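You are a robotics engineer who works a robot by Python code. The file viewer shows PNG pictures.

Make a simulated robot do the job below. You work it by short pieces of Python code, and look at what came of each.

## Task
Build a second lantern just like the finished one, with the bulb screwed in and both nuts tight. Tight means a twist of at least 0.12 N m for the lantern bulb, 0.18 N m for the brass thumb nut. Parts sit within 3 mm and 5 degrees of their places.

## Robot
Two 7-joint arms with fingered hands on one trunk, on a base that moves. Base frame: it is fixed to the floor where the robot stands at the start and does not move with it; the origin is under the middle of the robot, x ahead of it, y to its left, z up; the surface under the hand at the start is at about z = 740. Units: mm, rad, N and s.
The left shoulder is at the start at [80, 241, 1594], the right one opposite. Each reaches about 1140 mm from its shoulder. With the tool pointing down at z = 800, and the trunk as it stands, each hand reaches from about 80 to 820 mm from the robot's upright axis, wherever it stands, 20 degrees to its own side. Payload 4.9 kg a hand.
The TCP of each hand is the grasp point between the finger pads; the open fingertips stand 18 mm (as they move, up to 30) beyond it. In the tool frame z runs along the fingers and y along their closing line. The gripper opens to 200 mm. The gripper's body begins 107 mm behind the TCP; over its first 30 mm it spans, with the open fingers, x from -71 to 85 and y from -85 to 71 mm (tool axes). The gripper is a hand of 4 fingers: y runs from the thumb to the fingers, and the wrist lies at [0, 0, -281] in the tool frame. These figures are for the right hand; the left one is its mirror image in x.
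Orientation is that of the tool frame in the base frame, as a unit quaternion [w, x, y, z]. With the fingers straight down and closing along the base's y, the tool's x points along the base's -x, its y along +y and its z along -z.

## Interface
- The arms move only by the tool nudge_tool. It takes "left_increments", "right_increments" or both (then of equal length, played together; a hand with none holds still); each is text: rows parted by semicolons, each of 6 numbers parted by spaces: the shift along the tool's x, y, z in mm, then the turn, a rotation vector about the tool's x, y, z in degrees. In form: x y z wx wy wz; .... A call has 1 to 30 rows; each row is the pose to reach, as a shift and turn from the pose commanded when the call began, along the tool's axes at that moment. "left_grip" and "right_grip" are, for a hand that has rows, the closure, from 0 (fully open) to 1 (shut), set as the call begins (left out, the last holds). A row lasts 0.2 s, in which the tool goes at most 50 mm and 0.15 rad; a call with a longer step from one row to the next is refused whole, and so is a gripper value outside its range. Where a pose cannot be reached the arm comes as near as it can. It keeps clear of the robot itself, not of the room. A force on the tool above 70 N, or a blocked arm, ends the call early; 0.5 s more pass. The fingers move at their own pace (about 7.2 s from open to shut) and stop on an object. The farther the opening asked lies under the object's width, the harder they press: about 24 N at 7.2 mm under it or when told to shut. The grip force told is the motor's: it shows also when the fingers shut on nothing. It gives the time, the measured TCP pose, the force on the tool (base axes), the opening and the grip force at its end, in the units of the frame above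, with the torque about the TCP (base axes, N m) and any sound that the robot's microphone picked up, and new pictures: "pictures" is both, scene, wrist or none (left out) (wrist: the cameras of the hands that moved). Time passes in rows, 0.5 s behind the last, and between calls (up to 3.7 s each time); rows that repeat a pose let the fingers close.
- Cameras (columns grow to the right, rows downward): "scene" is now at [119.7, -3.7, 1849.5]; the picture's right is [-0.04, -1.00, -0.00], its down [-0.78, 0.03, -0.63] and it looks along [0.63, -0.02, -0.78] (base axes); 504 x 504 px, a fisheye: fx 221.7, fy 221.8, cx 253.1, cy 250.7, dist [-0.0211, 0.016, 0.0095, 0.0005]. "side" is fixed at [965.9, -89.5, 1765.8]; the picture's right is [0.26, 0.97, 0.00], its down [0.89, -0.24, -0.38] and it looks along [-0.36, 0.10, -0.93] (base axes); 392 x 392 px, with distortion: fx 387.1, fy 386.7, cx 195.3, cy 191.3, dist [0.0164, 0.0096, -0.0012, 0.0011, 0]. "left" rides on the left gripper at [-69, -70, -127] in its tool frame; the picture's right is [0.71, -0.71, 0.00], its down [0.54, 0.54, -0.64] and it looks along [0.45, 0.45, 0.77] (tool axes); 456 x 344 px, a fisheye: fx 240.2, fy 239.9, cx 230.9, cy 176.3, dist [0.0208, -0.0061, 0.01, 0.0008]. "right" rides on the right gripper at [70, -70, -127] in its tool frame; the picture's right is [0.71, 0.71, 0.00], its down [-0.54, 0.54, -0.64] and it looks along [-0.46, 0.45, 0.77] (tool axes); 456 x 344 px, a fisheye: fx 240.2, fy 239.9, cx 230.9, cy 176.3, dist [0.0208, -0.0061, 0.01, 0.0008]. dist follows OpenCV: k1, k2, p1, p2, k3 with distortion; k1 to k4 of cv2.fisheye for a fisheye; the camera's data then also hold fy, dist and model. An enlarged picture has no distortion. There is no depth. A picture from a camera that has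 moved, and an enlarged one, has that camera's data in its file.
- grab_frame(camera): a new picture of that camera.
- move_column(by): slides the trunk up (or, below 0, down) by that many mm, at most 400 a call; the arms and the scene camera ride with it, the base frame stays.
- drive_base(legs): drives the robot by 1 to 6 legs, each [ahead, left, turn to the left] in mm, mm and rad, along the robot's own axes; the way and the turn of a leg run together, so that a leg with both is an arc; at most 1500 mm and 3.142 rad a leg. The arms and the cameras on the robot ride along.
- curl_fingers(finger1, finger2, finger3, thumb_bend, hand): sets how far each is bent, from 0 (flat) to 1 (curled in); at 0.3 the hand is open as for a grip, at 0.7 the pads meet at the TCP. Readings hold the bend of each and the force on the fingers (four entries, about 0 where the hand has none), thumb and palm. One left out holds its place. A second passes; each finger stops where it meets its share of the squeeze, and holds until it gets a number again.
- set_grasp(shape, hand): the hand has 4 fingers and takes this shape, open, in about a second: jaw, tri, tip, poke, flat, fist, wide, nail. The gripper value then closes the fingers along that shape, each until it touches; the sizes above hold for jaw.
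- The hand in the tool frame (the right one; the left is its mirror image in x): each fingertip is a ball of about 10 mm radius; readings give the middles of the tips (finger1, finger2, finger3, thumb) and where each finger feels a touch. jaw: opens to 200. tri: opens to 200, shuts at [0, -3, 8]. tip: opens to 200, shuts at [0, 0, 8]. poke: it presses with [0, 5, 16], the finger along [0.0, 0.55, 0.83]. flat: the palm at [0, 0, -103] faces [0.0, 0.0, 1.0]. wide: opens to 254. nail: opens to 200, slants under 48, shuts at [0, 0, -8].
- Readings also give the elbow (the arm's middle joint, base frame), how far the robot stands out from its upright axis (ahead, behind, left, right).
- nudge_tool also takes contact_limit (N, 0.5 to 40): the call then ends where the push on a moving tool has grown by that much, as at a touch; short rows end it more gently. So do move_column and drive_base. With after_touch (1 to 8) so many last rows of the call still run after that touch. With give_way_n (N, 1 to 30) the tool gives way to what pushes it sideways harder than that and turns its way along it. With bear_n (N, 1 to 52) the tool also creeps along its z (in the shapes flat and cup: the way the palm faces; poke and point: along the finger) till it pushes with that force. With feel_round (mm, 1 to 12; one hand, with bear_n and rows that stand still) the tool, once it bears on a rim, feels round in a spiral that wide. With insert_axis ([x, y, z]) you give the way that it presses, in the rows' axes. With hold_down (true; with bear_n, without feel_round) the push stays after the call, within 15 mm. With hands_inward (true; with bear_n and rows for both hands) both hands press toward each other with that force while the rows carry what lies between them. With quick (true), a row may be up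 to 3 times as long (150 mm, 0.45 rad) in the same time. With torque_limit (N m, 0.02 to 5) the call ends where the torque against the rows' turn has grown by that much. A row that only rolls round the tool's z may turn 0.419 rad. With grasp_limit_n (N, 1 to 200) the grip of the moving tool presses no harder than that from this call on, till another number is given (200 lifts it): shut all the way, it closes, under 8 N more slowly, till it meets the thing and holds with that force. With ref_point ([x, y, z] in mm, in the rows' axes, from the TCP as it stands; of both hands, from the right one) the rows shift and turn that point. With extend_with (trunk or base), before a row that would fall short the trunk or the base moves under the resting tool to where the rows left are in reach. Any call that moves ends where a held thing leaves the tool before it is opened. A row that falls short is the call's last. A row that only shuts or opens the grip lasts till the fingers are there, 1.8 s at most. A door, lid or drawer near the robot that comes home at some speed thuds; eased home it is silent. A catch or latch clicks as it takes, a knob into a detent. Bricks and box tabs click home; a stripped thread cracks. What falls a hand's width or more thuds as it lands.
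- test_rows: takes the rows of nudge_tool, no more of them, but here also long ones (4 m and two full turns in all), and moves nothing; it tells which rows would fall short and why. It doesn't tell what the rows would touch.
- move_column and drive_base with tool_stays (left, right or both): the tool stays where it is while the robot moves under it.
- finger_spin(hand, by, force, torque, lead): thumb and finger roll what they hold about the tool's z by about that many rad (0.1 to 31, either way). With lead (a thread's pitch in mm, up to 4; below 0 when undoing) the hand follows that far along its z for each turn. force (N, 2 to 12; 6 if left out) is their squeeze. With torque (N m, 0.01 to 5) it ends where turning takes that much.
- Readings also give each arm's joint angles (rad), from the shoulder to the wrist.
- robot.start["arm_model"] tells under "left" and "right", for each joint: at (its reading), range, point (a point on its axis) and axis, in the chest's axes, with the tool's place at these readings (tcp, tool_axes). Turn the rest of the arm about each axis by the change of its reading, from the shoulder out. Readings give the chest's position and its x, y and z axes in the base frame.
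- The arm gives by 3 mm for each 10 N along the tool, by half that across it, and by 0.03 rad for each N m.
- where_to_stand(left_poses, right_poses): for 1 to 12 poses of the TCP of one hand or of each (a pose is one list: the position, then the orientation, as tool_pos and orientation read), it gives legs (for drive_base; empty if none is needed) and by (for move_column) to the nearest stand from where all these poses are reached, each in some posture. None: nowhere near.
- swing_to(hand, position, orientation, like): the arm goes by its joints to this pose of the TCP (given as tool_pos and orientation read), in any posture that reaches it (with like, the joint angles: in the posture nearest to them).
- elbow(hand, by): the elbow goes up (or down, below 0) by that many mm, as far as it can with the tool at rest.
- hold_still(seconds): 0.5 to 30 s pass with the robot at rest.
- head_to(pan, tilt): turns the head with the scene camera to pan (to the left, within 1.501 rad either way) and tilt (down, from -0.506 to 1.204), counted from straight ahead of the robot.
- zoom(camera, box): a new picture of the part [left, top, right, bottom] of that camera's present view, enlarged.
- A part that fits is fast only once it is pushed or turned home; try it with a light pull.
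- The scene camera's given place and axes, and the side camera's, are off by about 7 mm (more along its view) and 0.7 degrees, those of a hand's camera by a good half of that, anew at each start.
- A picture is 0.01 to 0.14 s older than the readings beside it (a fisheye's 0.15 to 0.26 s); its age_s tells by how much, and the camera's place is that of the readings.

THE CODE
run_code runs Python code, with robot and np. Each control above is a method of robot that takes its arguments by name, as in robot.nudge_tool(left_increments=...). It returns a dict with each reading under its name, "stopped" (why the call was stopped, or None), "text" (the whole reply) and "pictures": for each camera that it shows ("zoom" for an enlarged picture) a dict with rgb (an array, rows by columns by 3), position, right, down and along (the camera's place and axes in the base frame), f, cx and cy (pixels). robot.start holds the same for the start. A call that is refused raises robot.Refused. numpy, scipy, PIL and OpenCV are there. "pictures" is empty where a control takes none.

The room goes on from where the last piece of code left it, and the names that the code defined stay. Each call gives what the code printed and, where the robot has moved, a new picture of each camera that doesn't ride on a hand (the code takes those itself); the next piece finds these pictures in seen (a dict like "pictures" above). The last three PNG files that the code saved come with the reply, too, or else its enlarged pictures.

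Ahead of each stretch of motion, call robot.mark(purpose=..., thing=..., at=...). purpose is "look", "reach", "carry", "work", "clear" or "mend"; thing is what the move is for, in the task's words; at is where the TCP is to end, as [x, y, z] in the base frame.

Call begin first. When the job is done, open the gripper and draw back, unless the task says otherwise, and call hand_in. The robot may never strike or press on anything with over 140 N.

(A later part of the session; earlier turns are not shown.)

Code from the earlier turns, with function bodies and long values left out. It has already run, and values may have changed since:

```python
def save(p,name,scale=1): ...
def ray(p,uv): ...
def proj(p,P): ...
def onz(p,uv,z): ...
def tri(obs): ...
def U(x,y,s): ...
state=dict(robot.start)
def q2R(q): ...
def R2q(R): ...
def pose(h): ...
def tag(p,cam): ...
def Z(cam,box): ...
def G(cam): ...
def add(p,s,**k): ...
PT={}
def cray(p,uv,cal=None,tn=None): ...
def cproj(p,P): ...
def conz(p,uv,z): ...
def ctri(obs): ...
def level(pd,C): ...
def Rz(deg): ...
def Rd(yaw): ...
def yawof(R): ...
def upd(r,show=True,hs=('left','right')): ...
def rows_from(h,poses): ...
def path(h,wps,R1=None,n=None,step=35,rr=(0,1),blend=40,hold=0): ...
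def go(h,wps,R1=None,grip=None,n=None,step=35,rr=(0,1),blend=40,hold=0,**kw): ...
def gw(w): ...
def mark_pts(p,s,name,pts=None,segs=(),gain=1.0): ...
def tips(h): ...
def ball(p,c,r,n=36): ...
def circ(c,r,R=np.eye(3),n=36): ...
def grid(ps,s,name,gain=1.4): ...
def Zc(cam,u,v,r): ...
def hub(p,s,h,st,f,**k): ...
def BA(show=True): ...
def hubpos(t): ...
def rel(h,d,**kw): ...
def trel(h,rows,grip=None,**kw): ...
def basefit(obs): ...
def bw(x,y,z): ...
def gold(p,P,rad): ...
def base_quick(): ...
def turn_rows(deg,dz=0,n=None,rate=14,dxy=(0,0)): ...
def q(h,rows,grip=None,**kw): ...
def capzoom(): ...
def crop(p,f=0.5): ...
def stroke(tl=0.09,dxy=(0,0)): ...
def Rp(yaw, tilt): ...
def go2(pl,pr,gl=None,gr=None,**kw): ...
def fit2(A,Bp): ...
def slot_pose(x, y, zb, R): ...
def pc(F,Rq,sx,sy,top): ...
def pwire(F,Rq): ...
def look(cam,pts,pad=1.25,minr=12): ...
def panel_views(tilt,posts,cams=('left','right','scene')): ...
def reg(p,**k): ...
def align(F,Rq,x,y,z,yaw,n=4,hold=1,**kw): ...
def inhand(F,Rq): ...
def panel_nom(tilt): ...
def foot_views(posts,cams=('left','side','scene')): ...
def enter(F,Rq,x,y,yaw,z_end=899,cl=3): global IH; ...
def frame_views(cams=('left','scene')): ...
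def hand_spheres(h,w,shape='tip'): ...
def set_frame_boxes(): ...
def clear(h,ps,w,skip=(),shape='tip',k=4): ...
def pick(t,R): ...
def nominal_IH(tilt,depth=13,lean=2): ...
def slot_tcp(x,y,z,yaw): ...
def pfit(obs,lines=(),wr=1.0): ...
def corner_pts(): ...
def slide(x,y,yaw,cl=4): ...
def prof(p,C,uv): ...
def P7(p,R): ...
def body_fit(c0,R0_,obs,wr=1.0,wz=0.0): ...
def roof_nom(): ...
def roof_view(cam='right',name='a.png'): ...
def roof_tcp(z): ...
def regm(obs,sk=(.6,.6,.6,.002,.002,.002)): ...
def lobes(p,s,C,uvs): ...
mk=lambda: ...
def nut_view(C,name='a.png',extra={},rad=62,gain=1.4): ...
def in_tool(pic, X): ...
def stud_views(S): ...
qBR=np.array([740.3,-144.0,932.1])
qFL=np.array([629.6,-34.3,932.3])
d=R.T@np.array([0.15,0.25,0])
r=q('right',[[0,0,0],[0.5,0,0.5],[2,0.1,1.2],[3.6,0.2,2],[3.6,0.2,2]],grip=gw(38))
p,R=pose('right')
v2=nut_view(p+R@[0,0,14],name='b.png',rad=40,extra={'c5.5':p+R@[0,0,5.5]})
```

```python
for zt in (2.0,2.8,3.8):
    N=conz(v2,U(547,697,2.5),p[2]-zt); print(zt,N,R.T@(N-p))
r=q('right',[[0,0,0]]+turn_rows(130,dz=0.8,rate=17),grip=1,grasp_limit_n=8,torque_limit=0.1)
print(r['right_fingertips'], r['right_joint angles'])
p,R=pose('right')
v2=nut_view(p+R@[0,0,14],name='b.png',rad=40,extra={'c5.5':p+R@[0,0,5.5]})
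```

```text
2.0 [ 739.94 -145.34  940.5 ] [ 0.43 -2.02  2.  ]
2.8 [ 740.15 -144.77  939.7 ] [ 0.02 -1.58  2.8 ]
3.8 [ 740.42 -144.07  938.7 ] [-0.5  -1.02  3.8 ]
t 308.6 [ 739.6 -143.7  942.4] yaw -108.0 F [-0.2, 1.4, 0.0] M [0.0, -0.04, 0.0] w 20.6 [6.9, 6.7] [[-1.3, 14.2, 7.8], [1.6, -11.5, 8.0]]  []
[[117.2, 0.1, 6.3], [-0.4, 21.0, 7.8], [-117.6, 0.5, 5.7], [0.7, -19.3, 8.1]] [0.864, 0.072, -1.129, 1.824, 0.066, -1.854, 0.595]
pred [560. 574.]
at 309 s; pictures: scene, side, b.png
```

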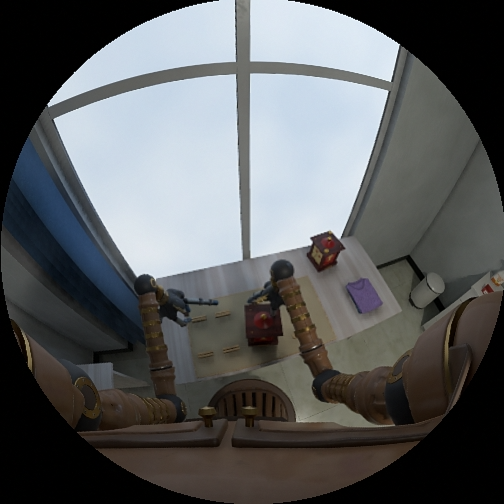

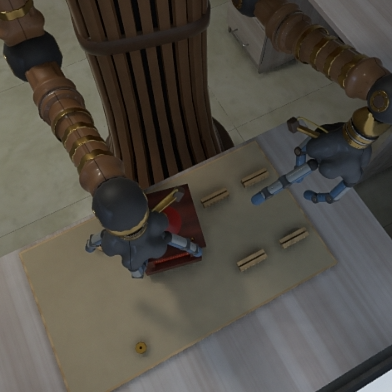

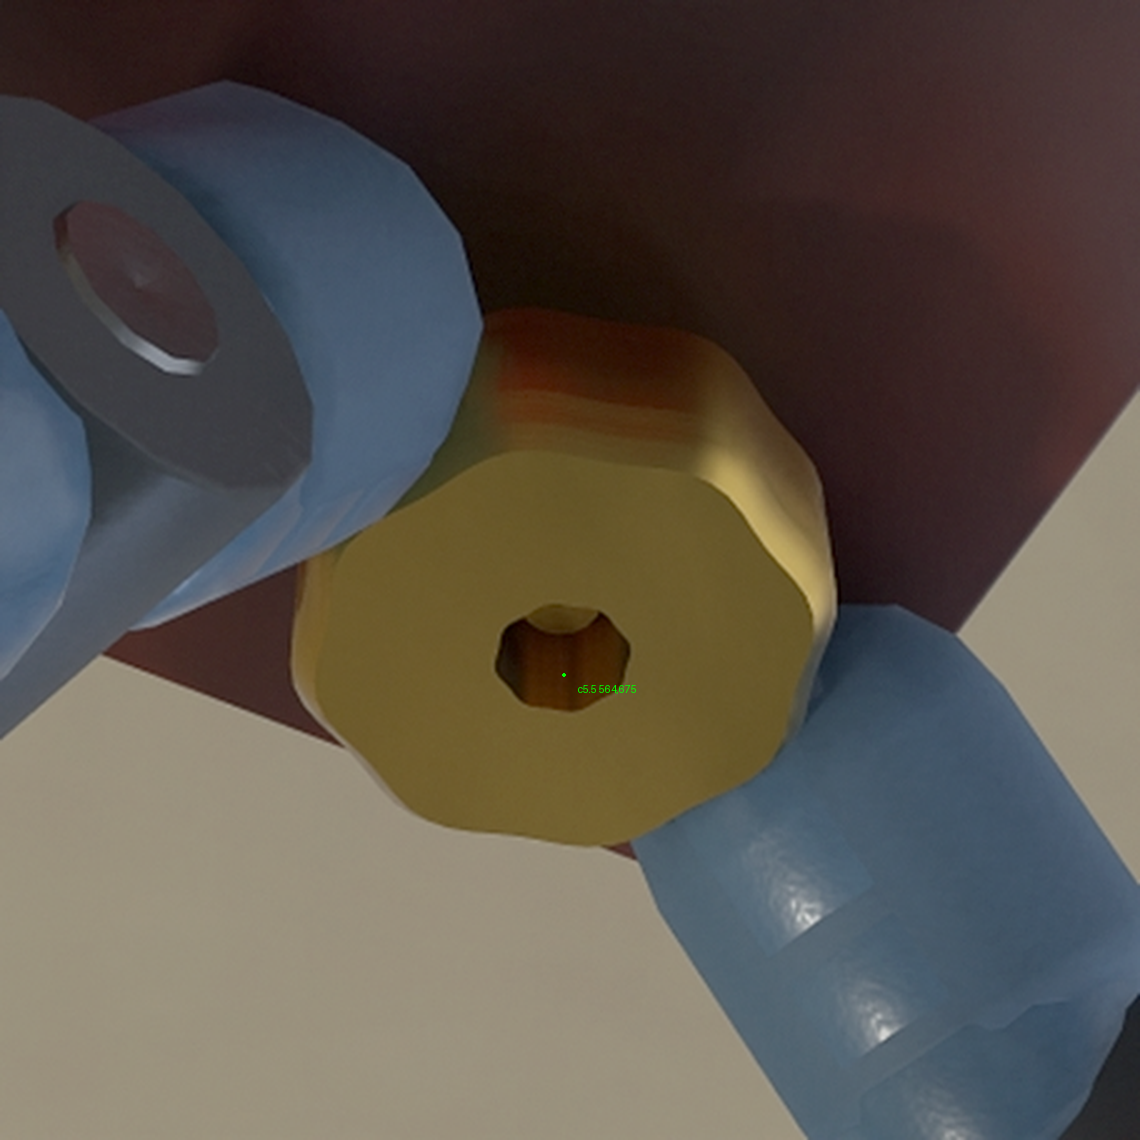

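```python
def stroke(back,fw,dz=0.4,up=0.3,lim=8,tq=0.1,rate=19,dxy=(0,0),w=38):
    q('right',[[0,0,0]]+turn_rows(-back,dz=-up,rate=23,dxy=dxy),grip=gw(w))
    return q('right',[[0,0,0]]+turn_rows(fw,dz=dz,rate=rate),grip=1,grasp_limit_n=lim,torque_limit=tq)
def nv(name='b.png',rad=40):
    p,R=pose('right'); return nut_view(p+R@[0,0,14],name=name,rad=rad,extra={'c5.5':p+R@[0,0,5.5]})
r=stroke(127,130)
v2=nv('a.png')
if not r['stopped']:
    r=stroke(134,134); v2=nv('b.png')
mark_pts(G('right'),2.5,'c.png',{},gain=1.4)
```

```text
t 311.9 [ 739.6 -143.5  942.4] yaw 18.9 F [-0.9, -0.1, -0.1] M [-0.01, 0.0, 0.02] w 37.2 [0.0, 0.0] [None, None]  []
t 314.8 [ 739.7 -143.5  942.3] yaw -111.8 F [3.6, 0.5, 0.3] M [0.04, -0.04, 0.05] w 18.5 [10.2, 6.6] [[0.0, 14.2, 9.7], [-1.0, -11.9, 7.9]]  []
pred [570. 576.]
t 317.7 [ 737.8 -143.3  943.5] yaw 23.0 F [0.1, -0.2, 0.4] M [0.02, 0.0, 0.01] w 36.3 [0.0, 0.1] [None, None]  []
t 320.8 [ 739.9 -143.1  942.7] yaw -111.4 F [0.6, 0.9, 0.3] M [-0.03, -0.02, 0.04] w 20.5 [7.7, 6.5] [[0.9, 13.3, 7.4], [-1.2, -12.1, 6.9]]  []
pred [573. 581.]
at 321 s; pictures: scene, side, a.png, b.png, c.png
```

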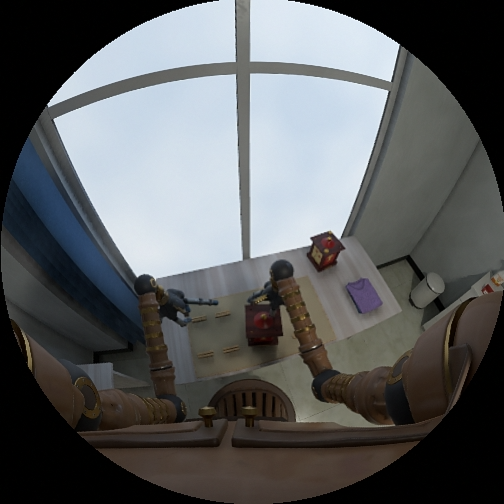

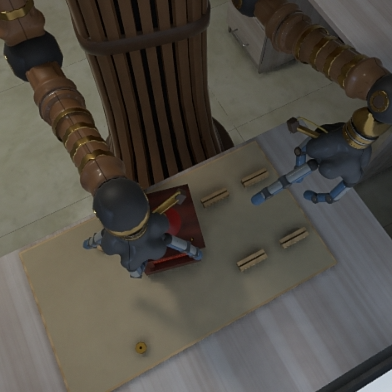

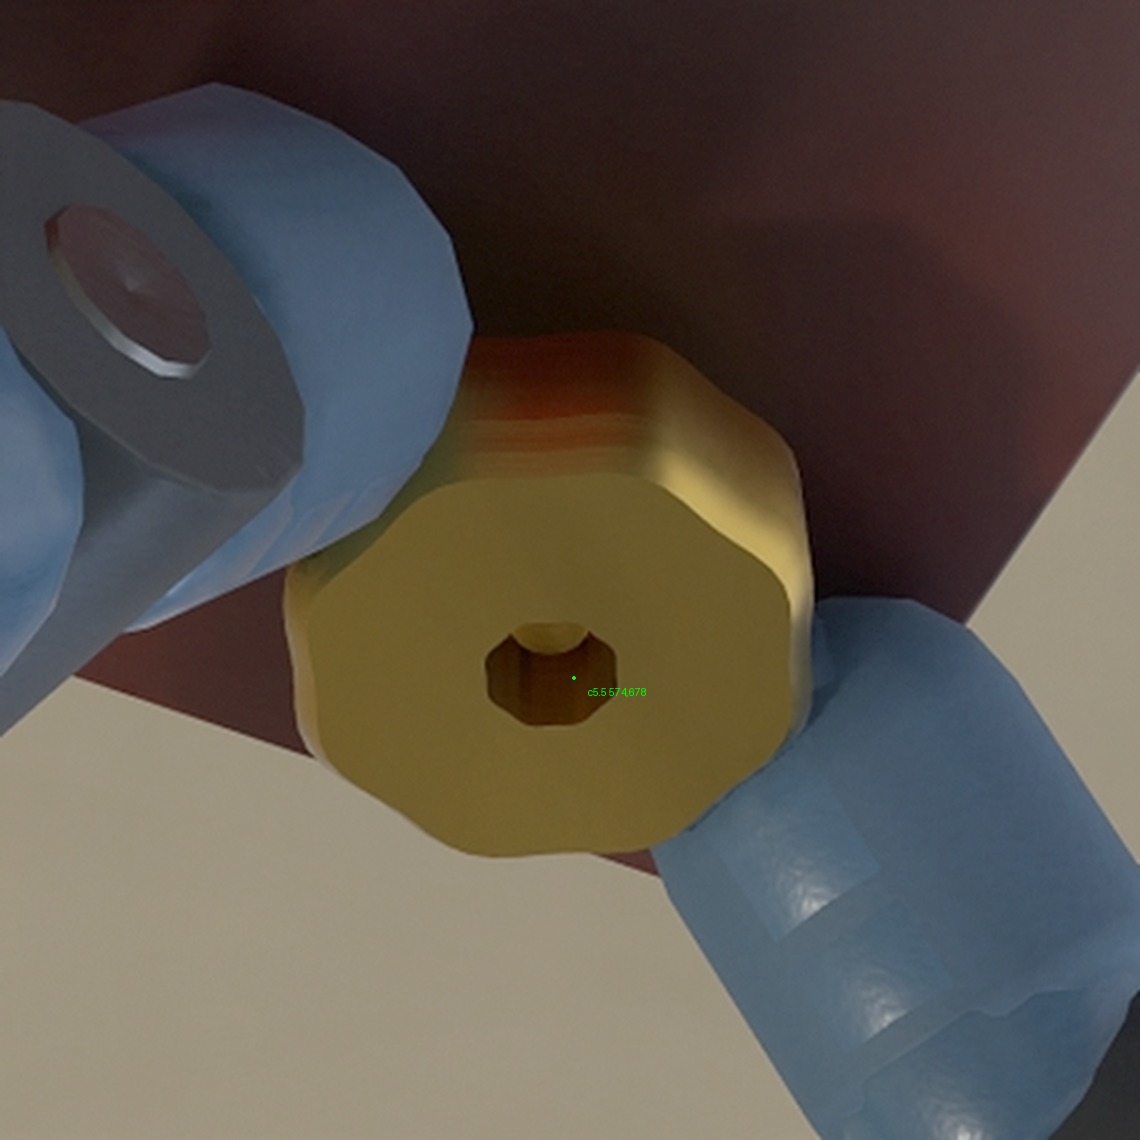

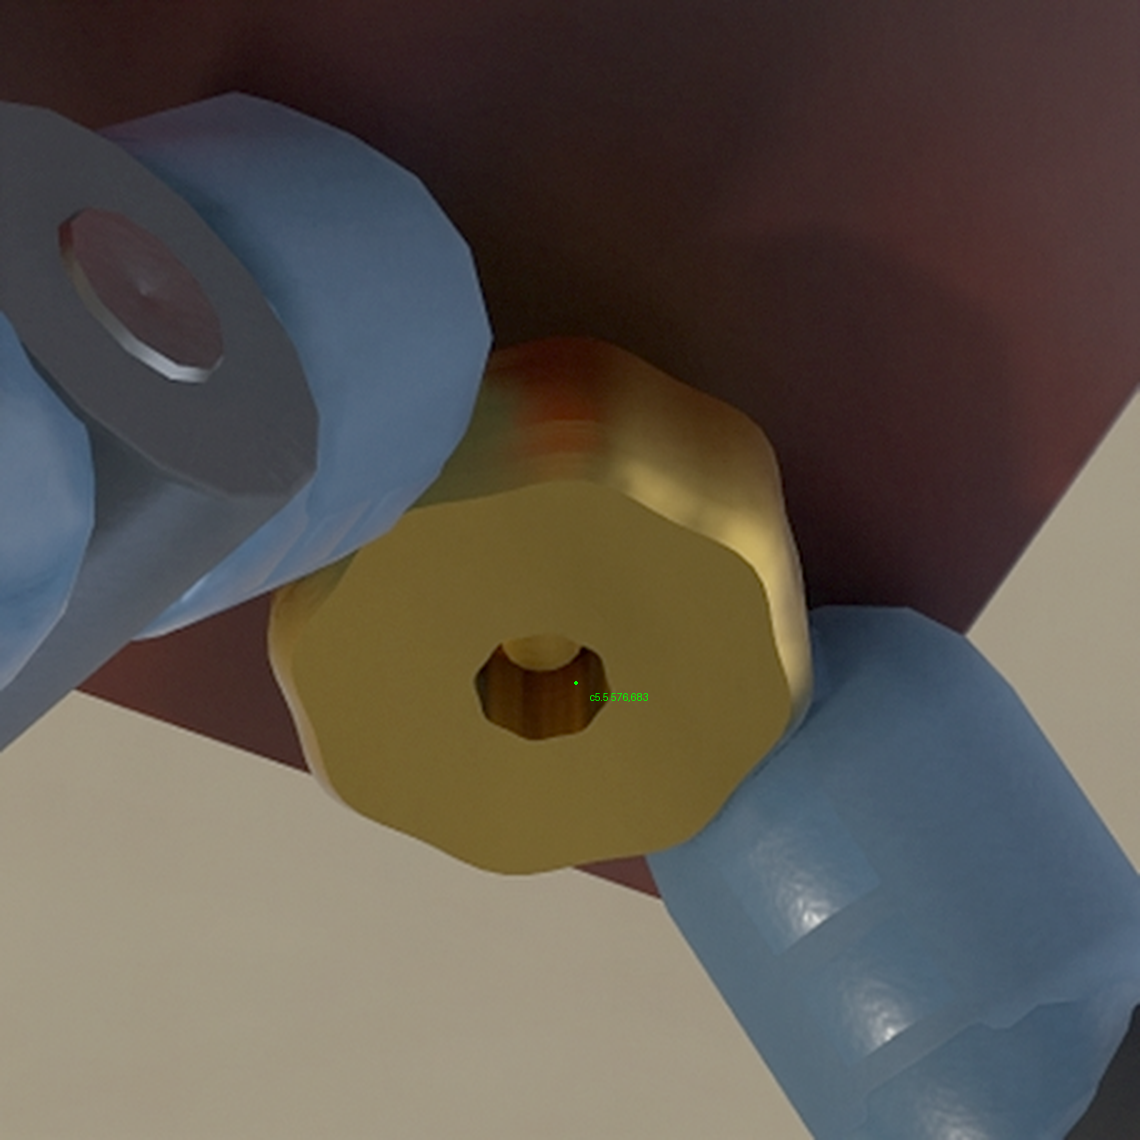

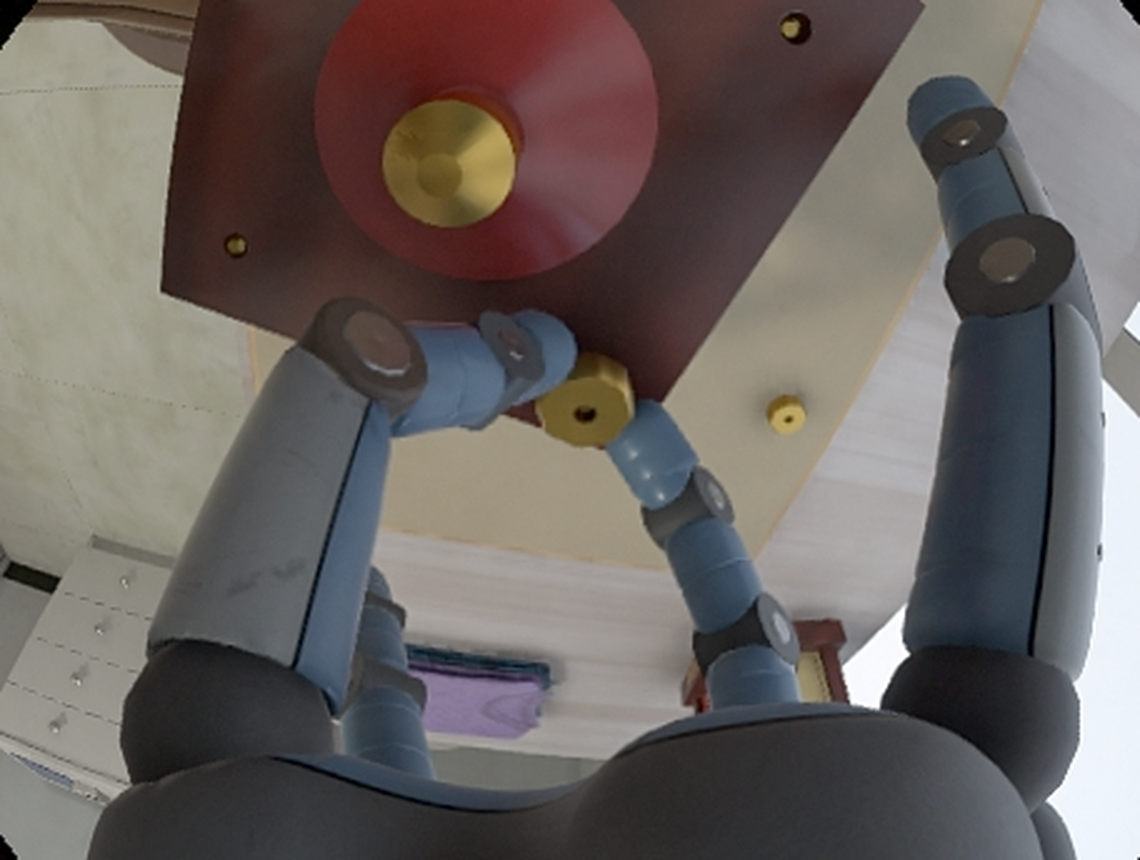

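```python
def corr(tx,ty,g=0.6):
    p,R=pose('right'); d=R.T@np.array([tx-p[0],ty-p[1],0]); return tuple(g*d[:2])
for i in range(4):
    y=yawof(pose('right')[1])
    r=stroke(23-y,134,dz=0.45,up=0.2)
    if r['stopped'] or r['right_moment'][2]>0.09: break
v2=nv('b.png')
```

```text
t 323.6 [ 739.6 -142.8  942. ] yaw 23.7 F [0.2, -0.3, 0.6] M [-0.02, 0.04, 0.02] w 38.6 [0.1, 0.0] [None, None]  []
t 326.9 [ 739.2 -144.   941.5] yaw -110.7 F [-1.6, -3.8, 0.4] M [0.0, 0.04, -0.02] w 21.0 [7.2, 6.3] [[0.3, 12.9, 6.8], [-0.6, -12.3, 7.3]]  []
t 329.7 [ 740.2 -143.1  941.4] yaw 23.0 F [-0.6, 0.2, -0.5] M [0.01, 0.02, -0.05] w 38.5 [0.0, 0.0] [None, None]  []
t 332.9 [ 739.  -143.8  942.1] yaw -111.0 F [-0.2, -3.0, -0.1] M [-0.02, 0.04, 0.03] w 20.3 [7.5, 7.1] [[0.3, 12.9, 8.8], [0.6, -11.5, 8.5]]  []
t 335.7 [ 739.5 -143.5  940.4] yaw 23.2 F [-0.3, 0.6, -0.1] M [0.01, 0.0, 0.01] w 37.8 [0.2, 0.1] [None, None]  []
t 338.7 [ 740.8 -143.5  941.4] yaw -111.1 F [-0.6, -1.6, 1.4] M [-0.04, -0.06, 0.05] w 19.5 [10.4, 8.4] [[1.0, 14.4, 11.4], [1.7, -12.5, 10.2]]  []
t 341.5 [ 740.5 -143.   941.9] yaw 23.4 F [0.5, 0.0, -0.4] M [0.03, -0.01, 0.04] w 37.9 [0.4, 0.1] [[-4.2, 29.0, 19.6], None]  []
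t 344.6 [ 740.5 -143.   941.4] yaw -111.0 F [0.2, -1.2, 0.6] M [0.0, -0.07, 0.06] w 19.9 [8.6, 7.2] [[-0.8, 12.4, 9.4], [1.5, -12.3, 8.7]]  []
pred [563. 581.]
at 345 s; pictures: scene, side, b.png
```

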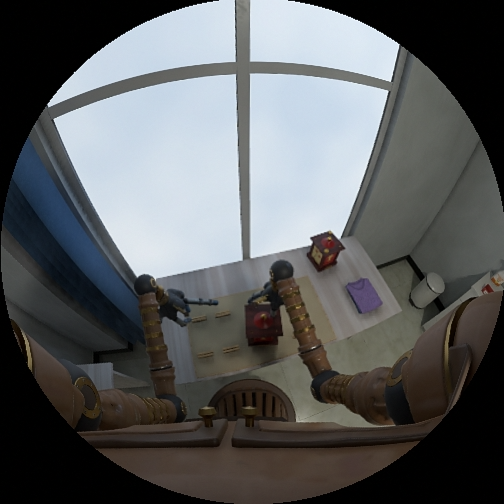

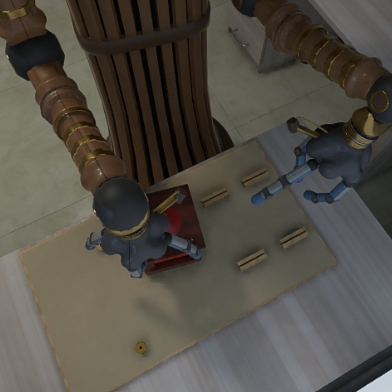

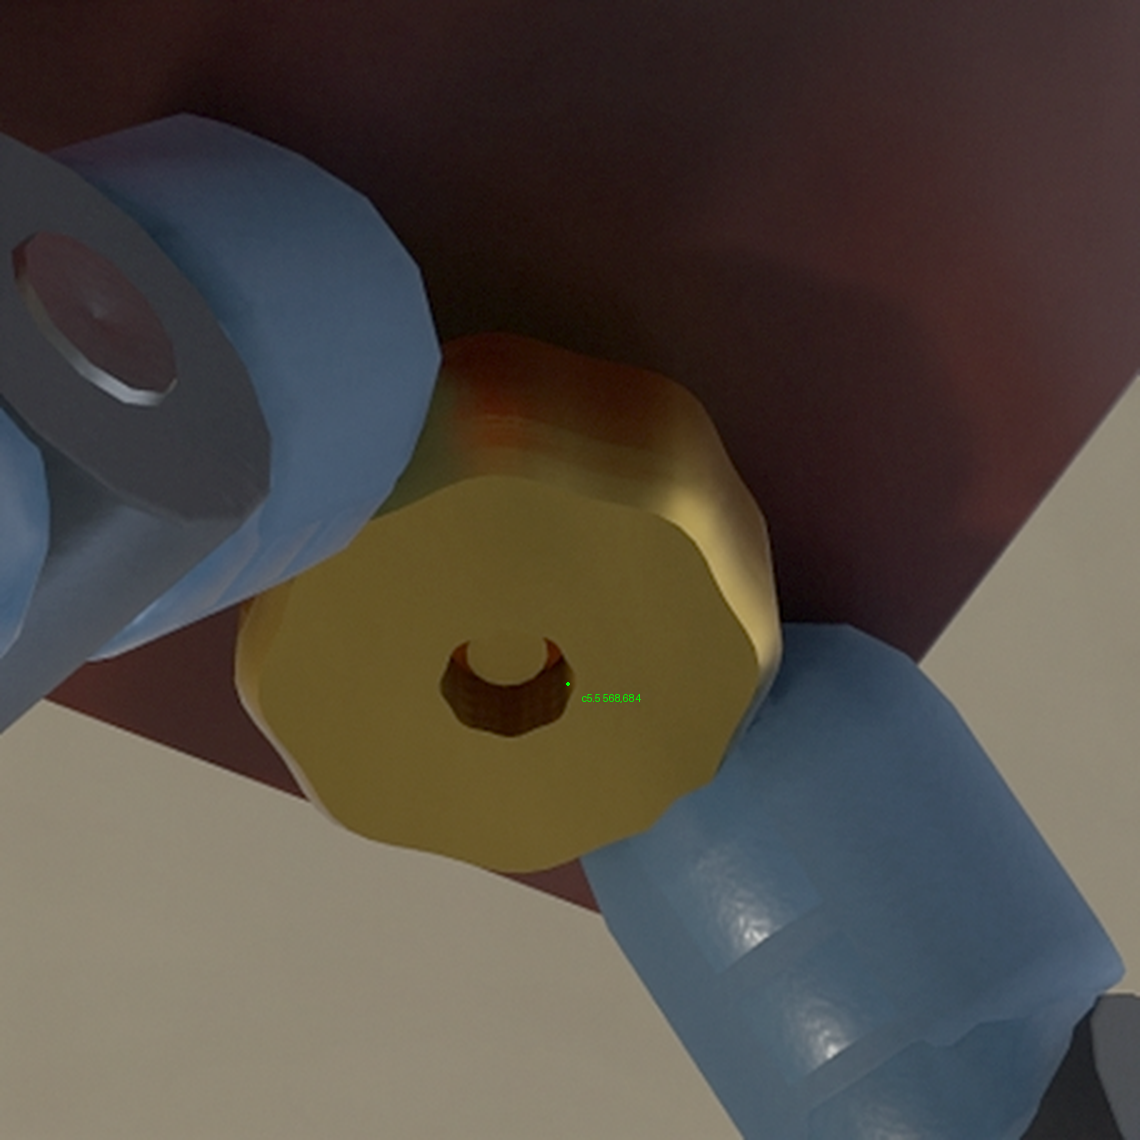

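```python
print(state['right_fingertips'])
s1=look('side',[PT['RFL'],PT['RBL'],PT['RFR'],PT['RBR']],pad=1.5); mark_pts(s1,3,'a.png',{k:PT[k] for k in ['RFL','RBL','RFR','RBR','K']}|{'qFL':qFL},gain=1.5)
g=look('right',[PT['RFR'],PT['RBL'],PT['K'],qBR],pad=1.1); mark_pts(g,2.5,'b.png',{k:PT[k] for k in ['RFL','RBL','RFR','RBR','K','nut2']}|{'qBR':qBR},gain=1.4)
```

```text
[[115.1, -0.1, 6.2], [0.9, 20.3, 8.2], [-117.1, 0.5, 5.3], [0.2, -19.3, 8.1]]
at 345 s; pictures: a.png, b.png
```

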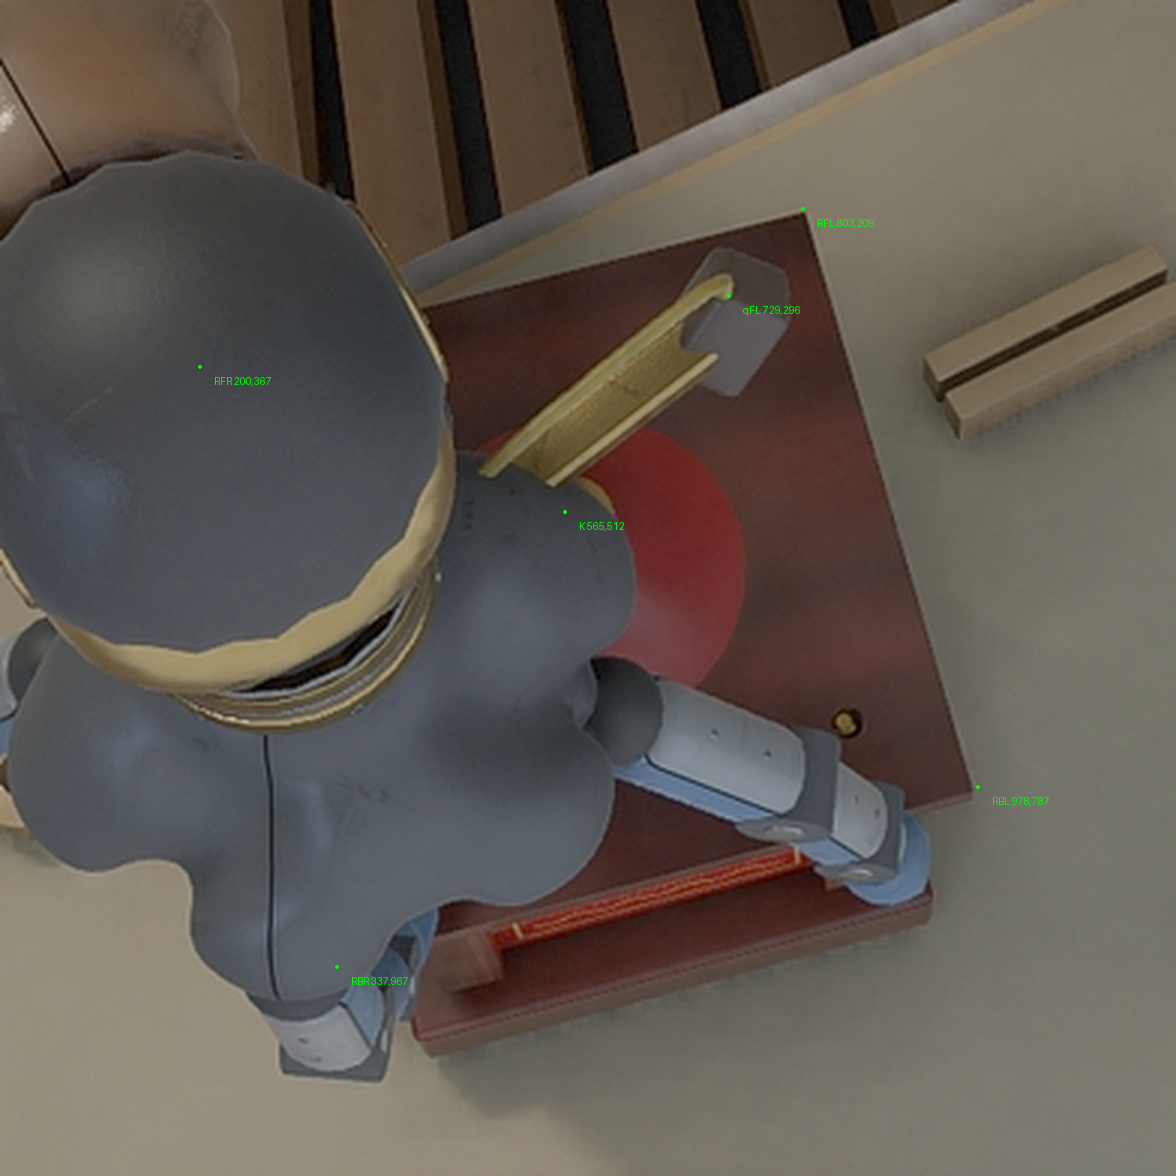

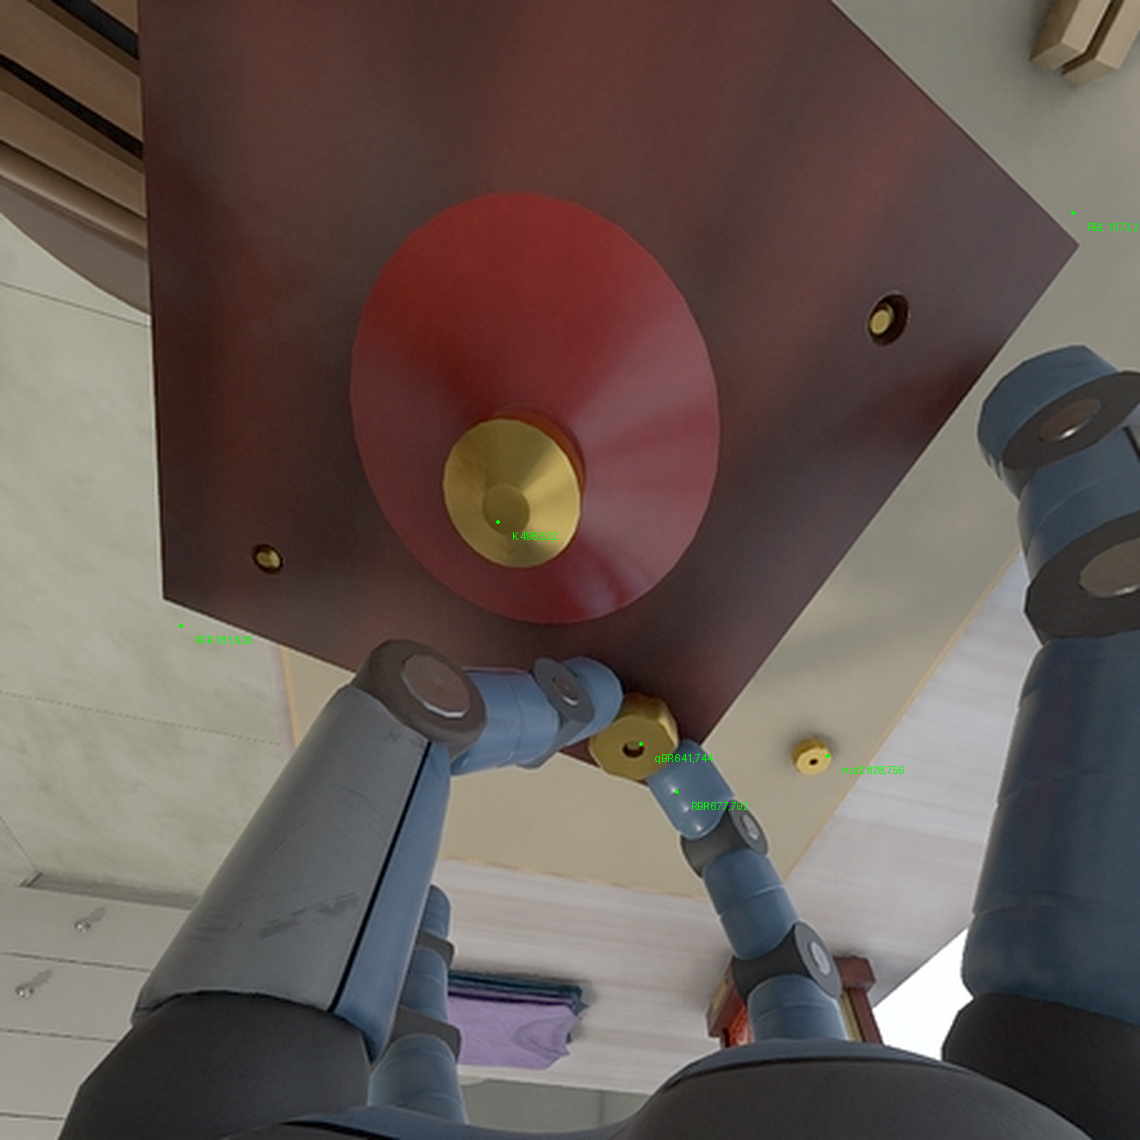

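```python
for i in range(3):
    y=yawof(pose('right')[1])
    r=stroke(23-y,134,dz=0.2,up=1.3 if i==0 else 0.2,rate=17)
    if r['stopped'] or r['right_moment'][2]>0.09: break
v2=nv('b.png')
```

```text
t 347.5 [ 738.9 -142.2  942.9] yaw 23.5 F [0.3, 0.7, -0.2] M [-0.03, 0.0, -0.03] w 37.2 [0.0, 0.1] [None, None]  []
t 350.6 [ 739.6 -143.2  943.1] yaw -110.9 F [1.8, -2.9, -0.9] M [-0.03, -0.07, 0.02] w 18.5 [10.0, 6.6] [[-0.1, 13.0, 8.3], [0.9, -11.9, 7.2]]  []
t 353.4 [ 738.9 -142.6  941.9] yaw 23.5 F [-0.4, 0.6, 0.1] M [-0.01, 0.02, 0.01] w 38.4 [0.1, 0.0] [None, None]  []
t 356.6 [ 738.5 -142.1  943.1] yaw -111.0 F [-0.8, -1.7, -0.1] M [-0.02, 0.01, 0.03] w 18.2 [7.8, 7.9] [[-1.0, 13.3, 8.1], [0.4, -12.2, 7.5]]  []
t 359.8 [ 738.2 -142.6  942.7] yaw 23.5 F [-1.2, 0.1, 0.1] M [-0.01, -0.01, -0.01] w 37.8 [0.0, 0.0] [None, None]  []
t 363.0 [ 739.5 -144.5  943.1] yaw -111.2 F [3.0, -1.2, 1.5] M [-0.02, -0.02, 0.03] w 21.1 [8.6, 6.1] [[0.0, 12.2, 7.9], [0.8, -11.6, 6.0]]  []
pred [566. 581.]
at 363 s; pictures: scene, side, b.png
```

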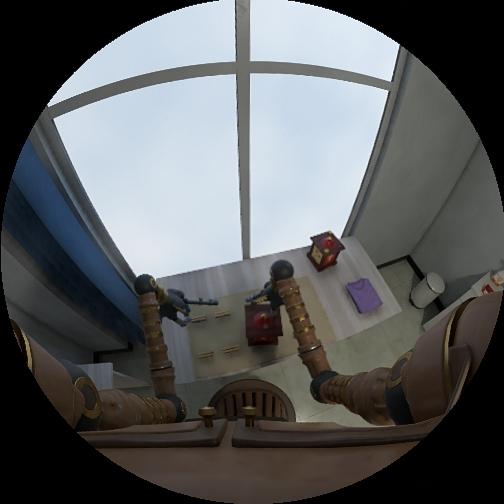

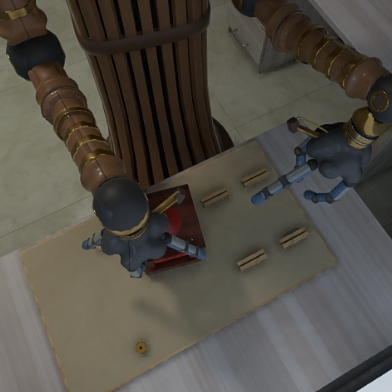

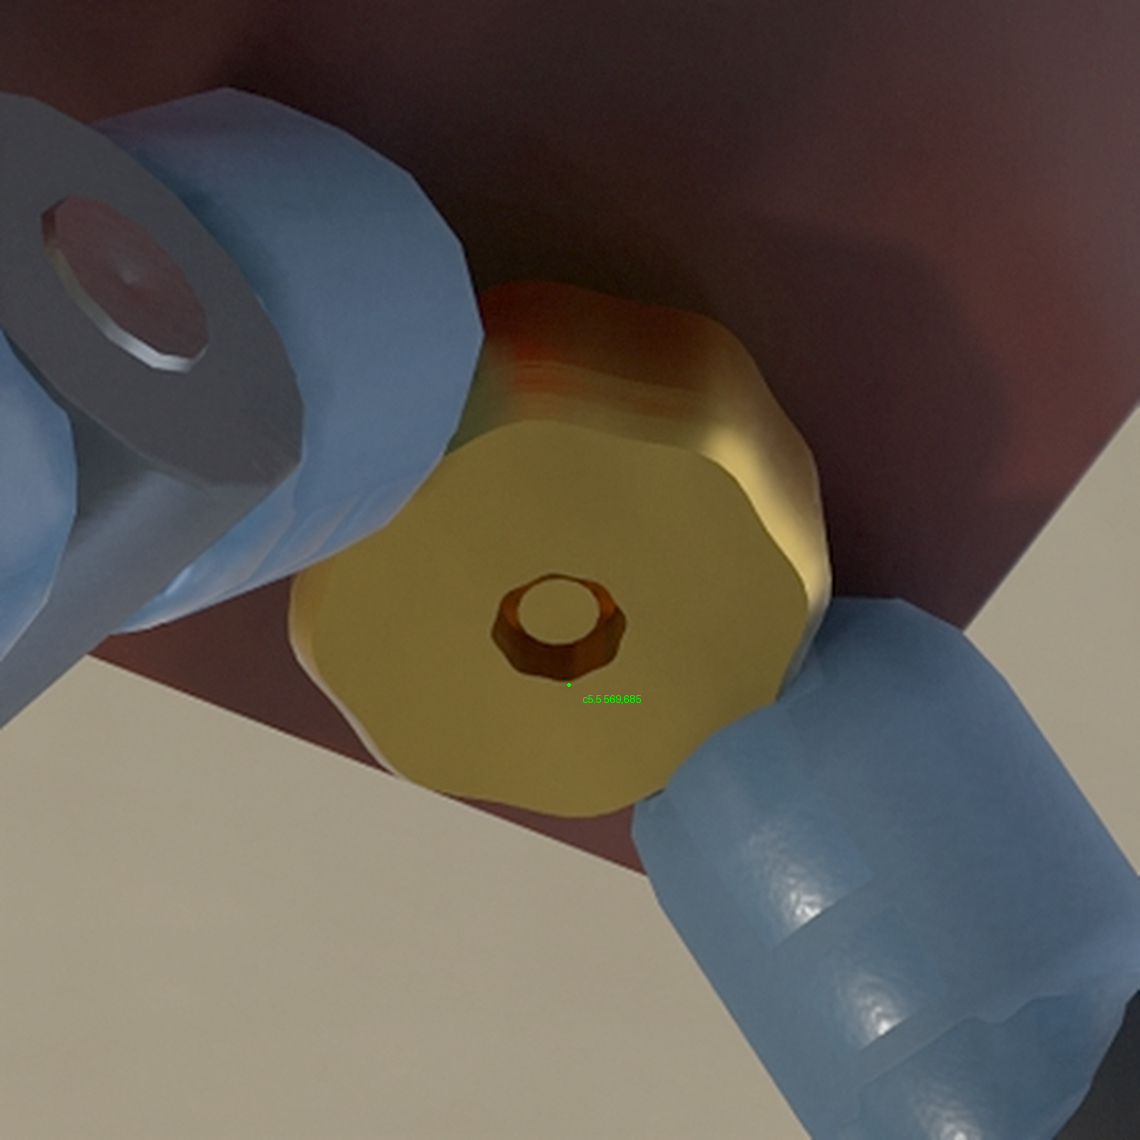

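```python
for i in range(2):
    y=yawof(pose('right')[1])
    r=stroke(23-y,134,dz=0.0,up=-0.4 if i==0 else 0,rate=12,lim=10)
    v2=nv('ab'[i]+'.png')
    if r['stopped'] or r['right_moment'][2]>0.08: break
```

```text
t 365.8 [ 738.8 -143.3  940.8] yaw 23.9 F [-0.5, 0.0, -0.4] M [0.02, 0.0, -0.02] w 37.8 [0.0, 0.0] [None, None]  []
t 369.8 [ 739.7 -143.9  941.7] yaw -111.1 F [-0.7, -2.6, -0.3] M [-0.01, -0.03, 0.04] w 18.9 [9.2, 9.0] [[-1.3, 11.5, 8.2], [1.3, -13.3, 8.6]]  []
pred [564. 580.]
t 372.5 [ 739.7 -143.5  942.8] yaw 23.8 F [0.5, -0.9, 0.1] M [0.01, 0.01, 0.01] w 38.5 [0.1, 0.0] [None, None]  []
t 376.6 [ 739.  -141.9  941.6] yaw -110.6 F [3.5, 1.3, 0.3] M [0.06, 0.02, 0.0] w 21.0 [6.7, 4.7] [[-4.6, 10.1, 7.2], [-3.4, -9.4, 6.3]]  []
pred [563. 576.]
at 377 s; pictures: scene, side, a.png, b.png
```

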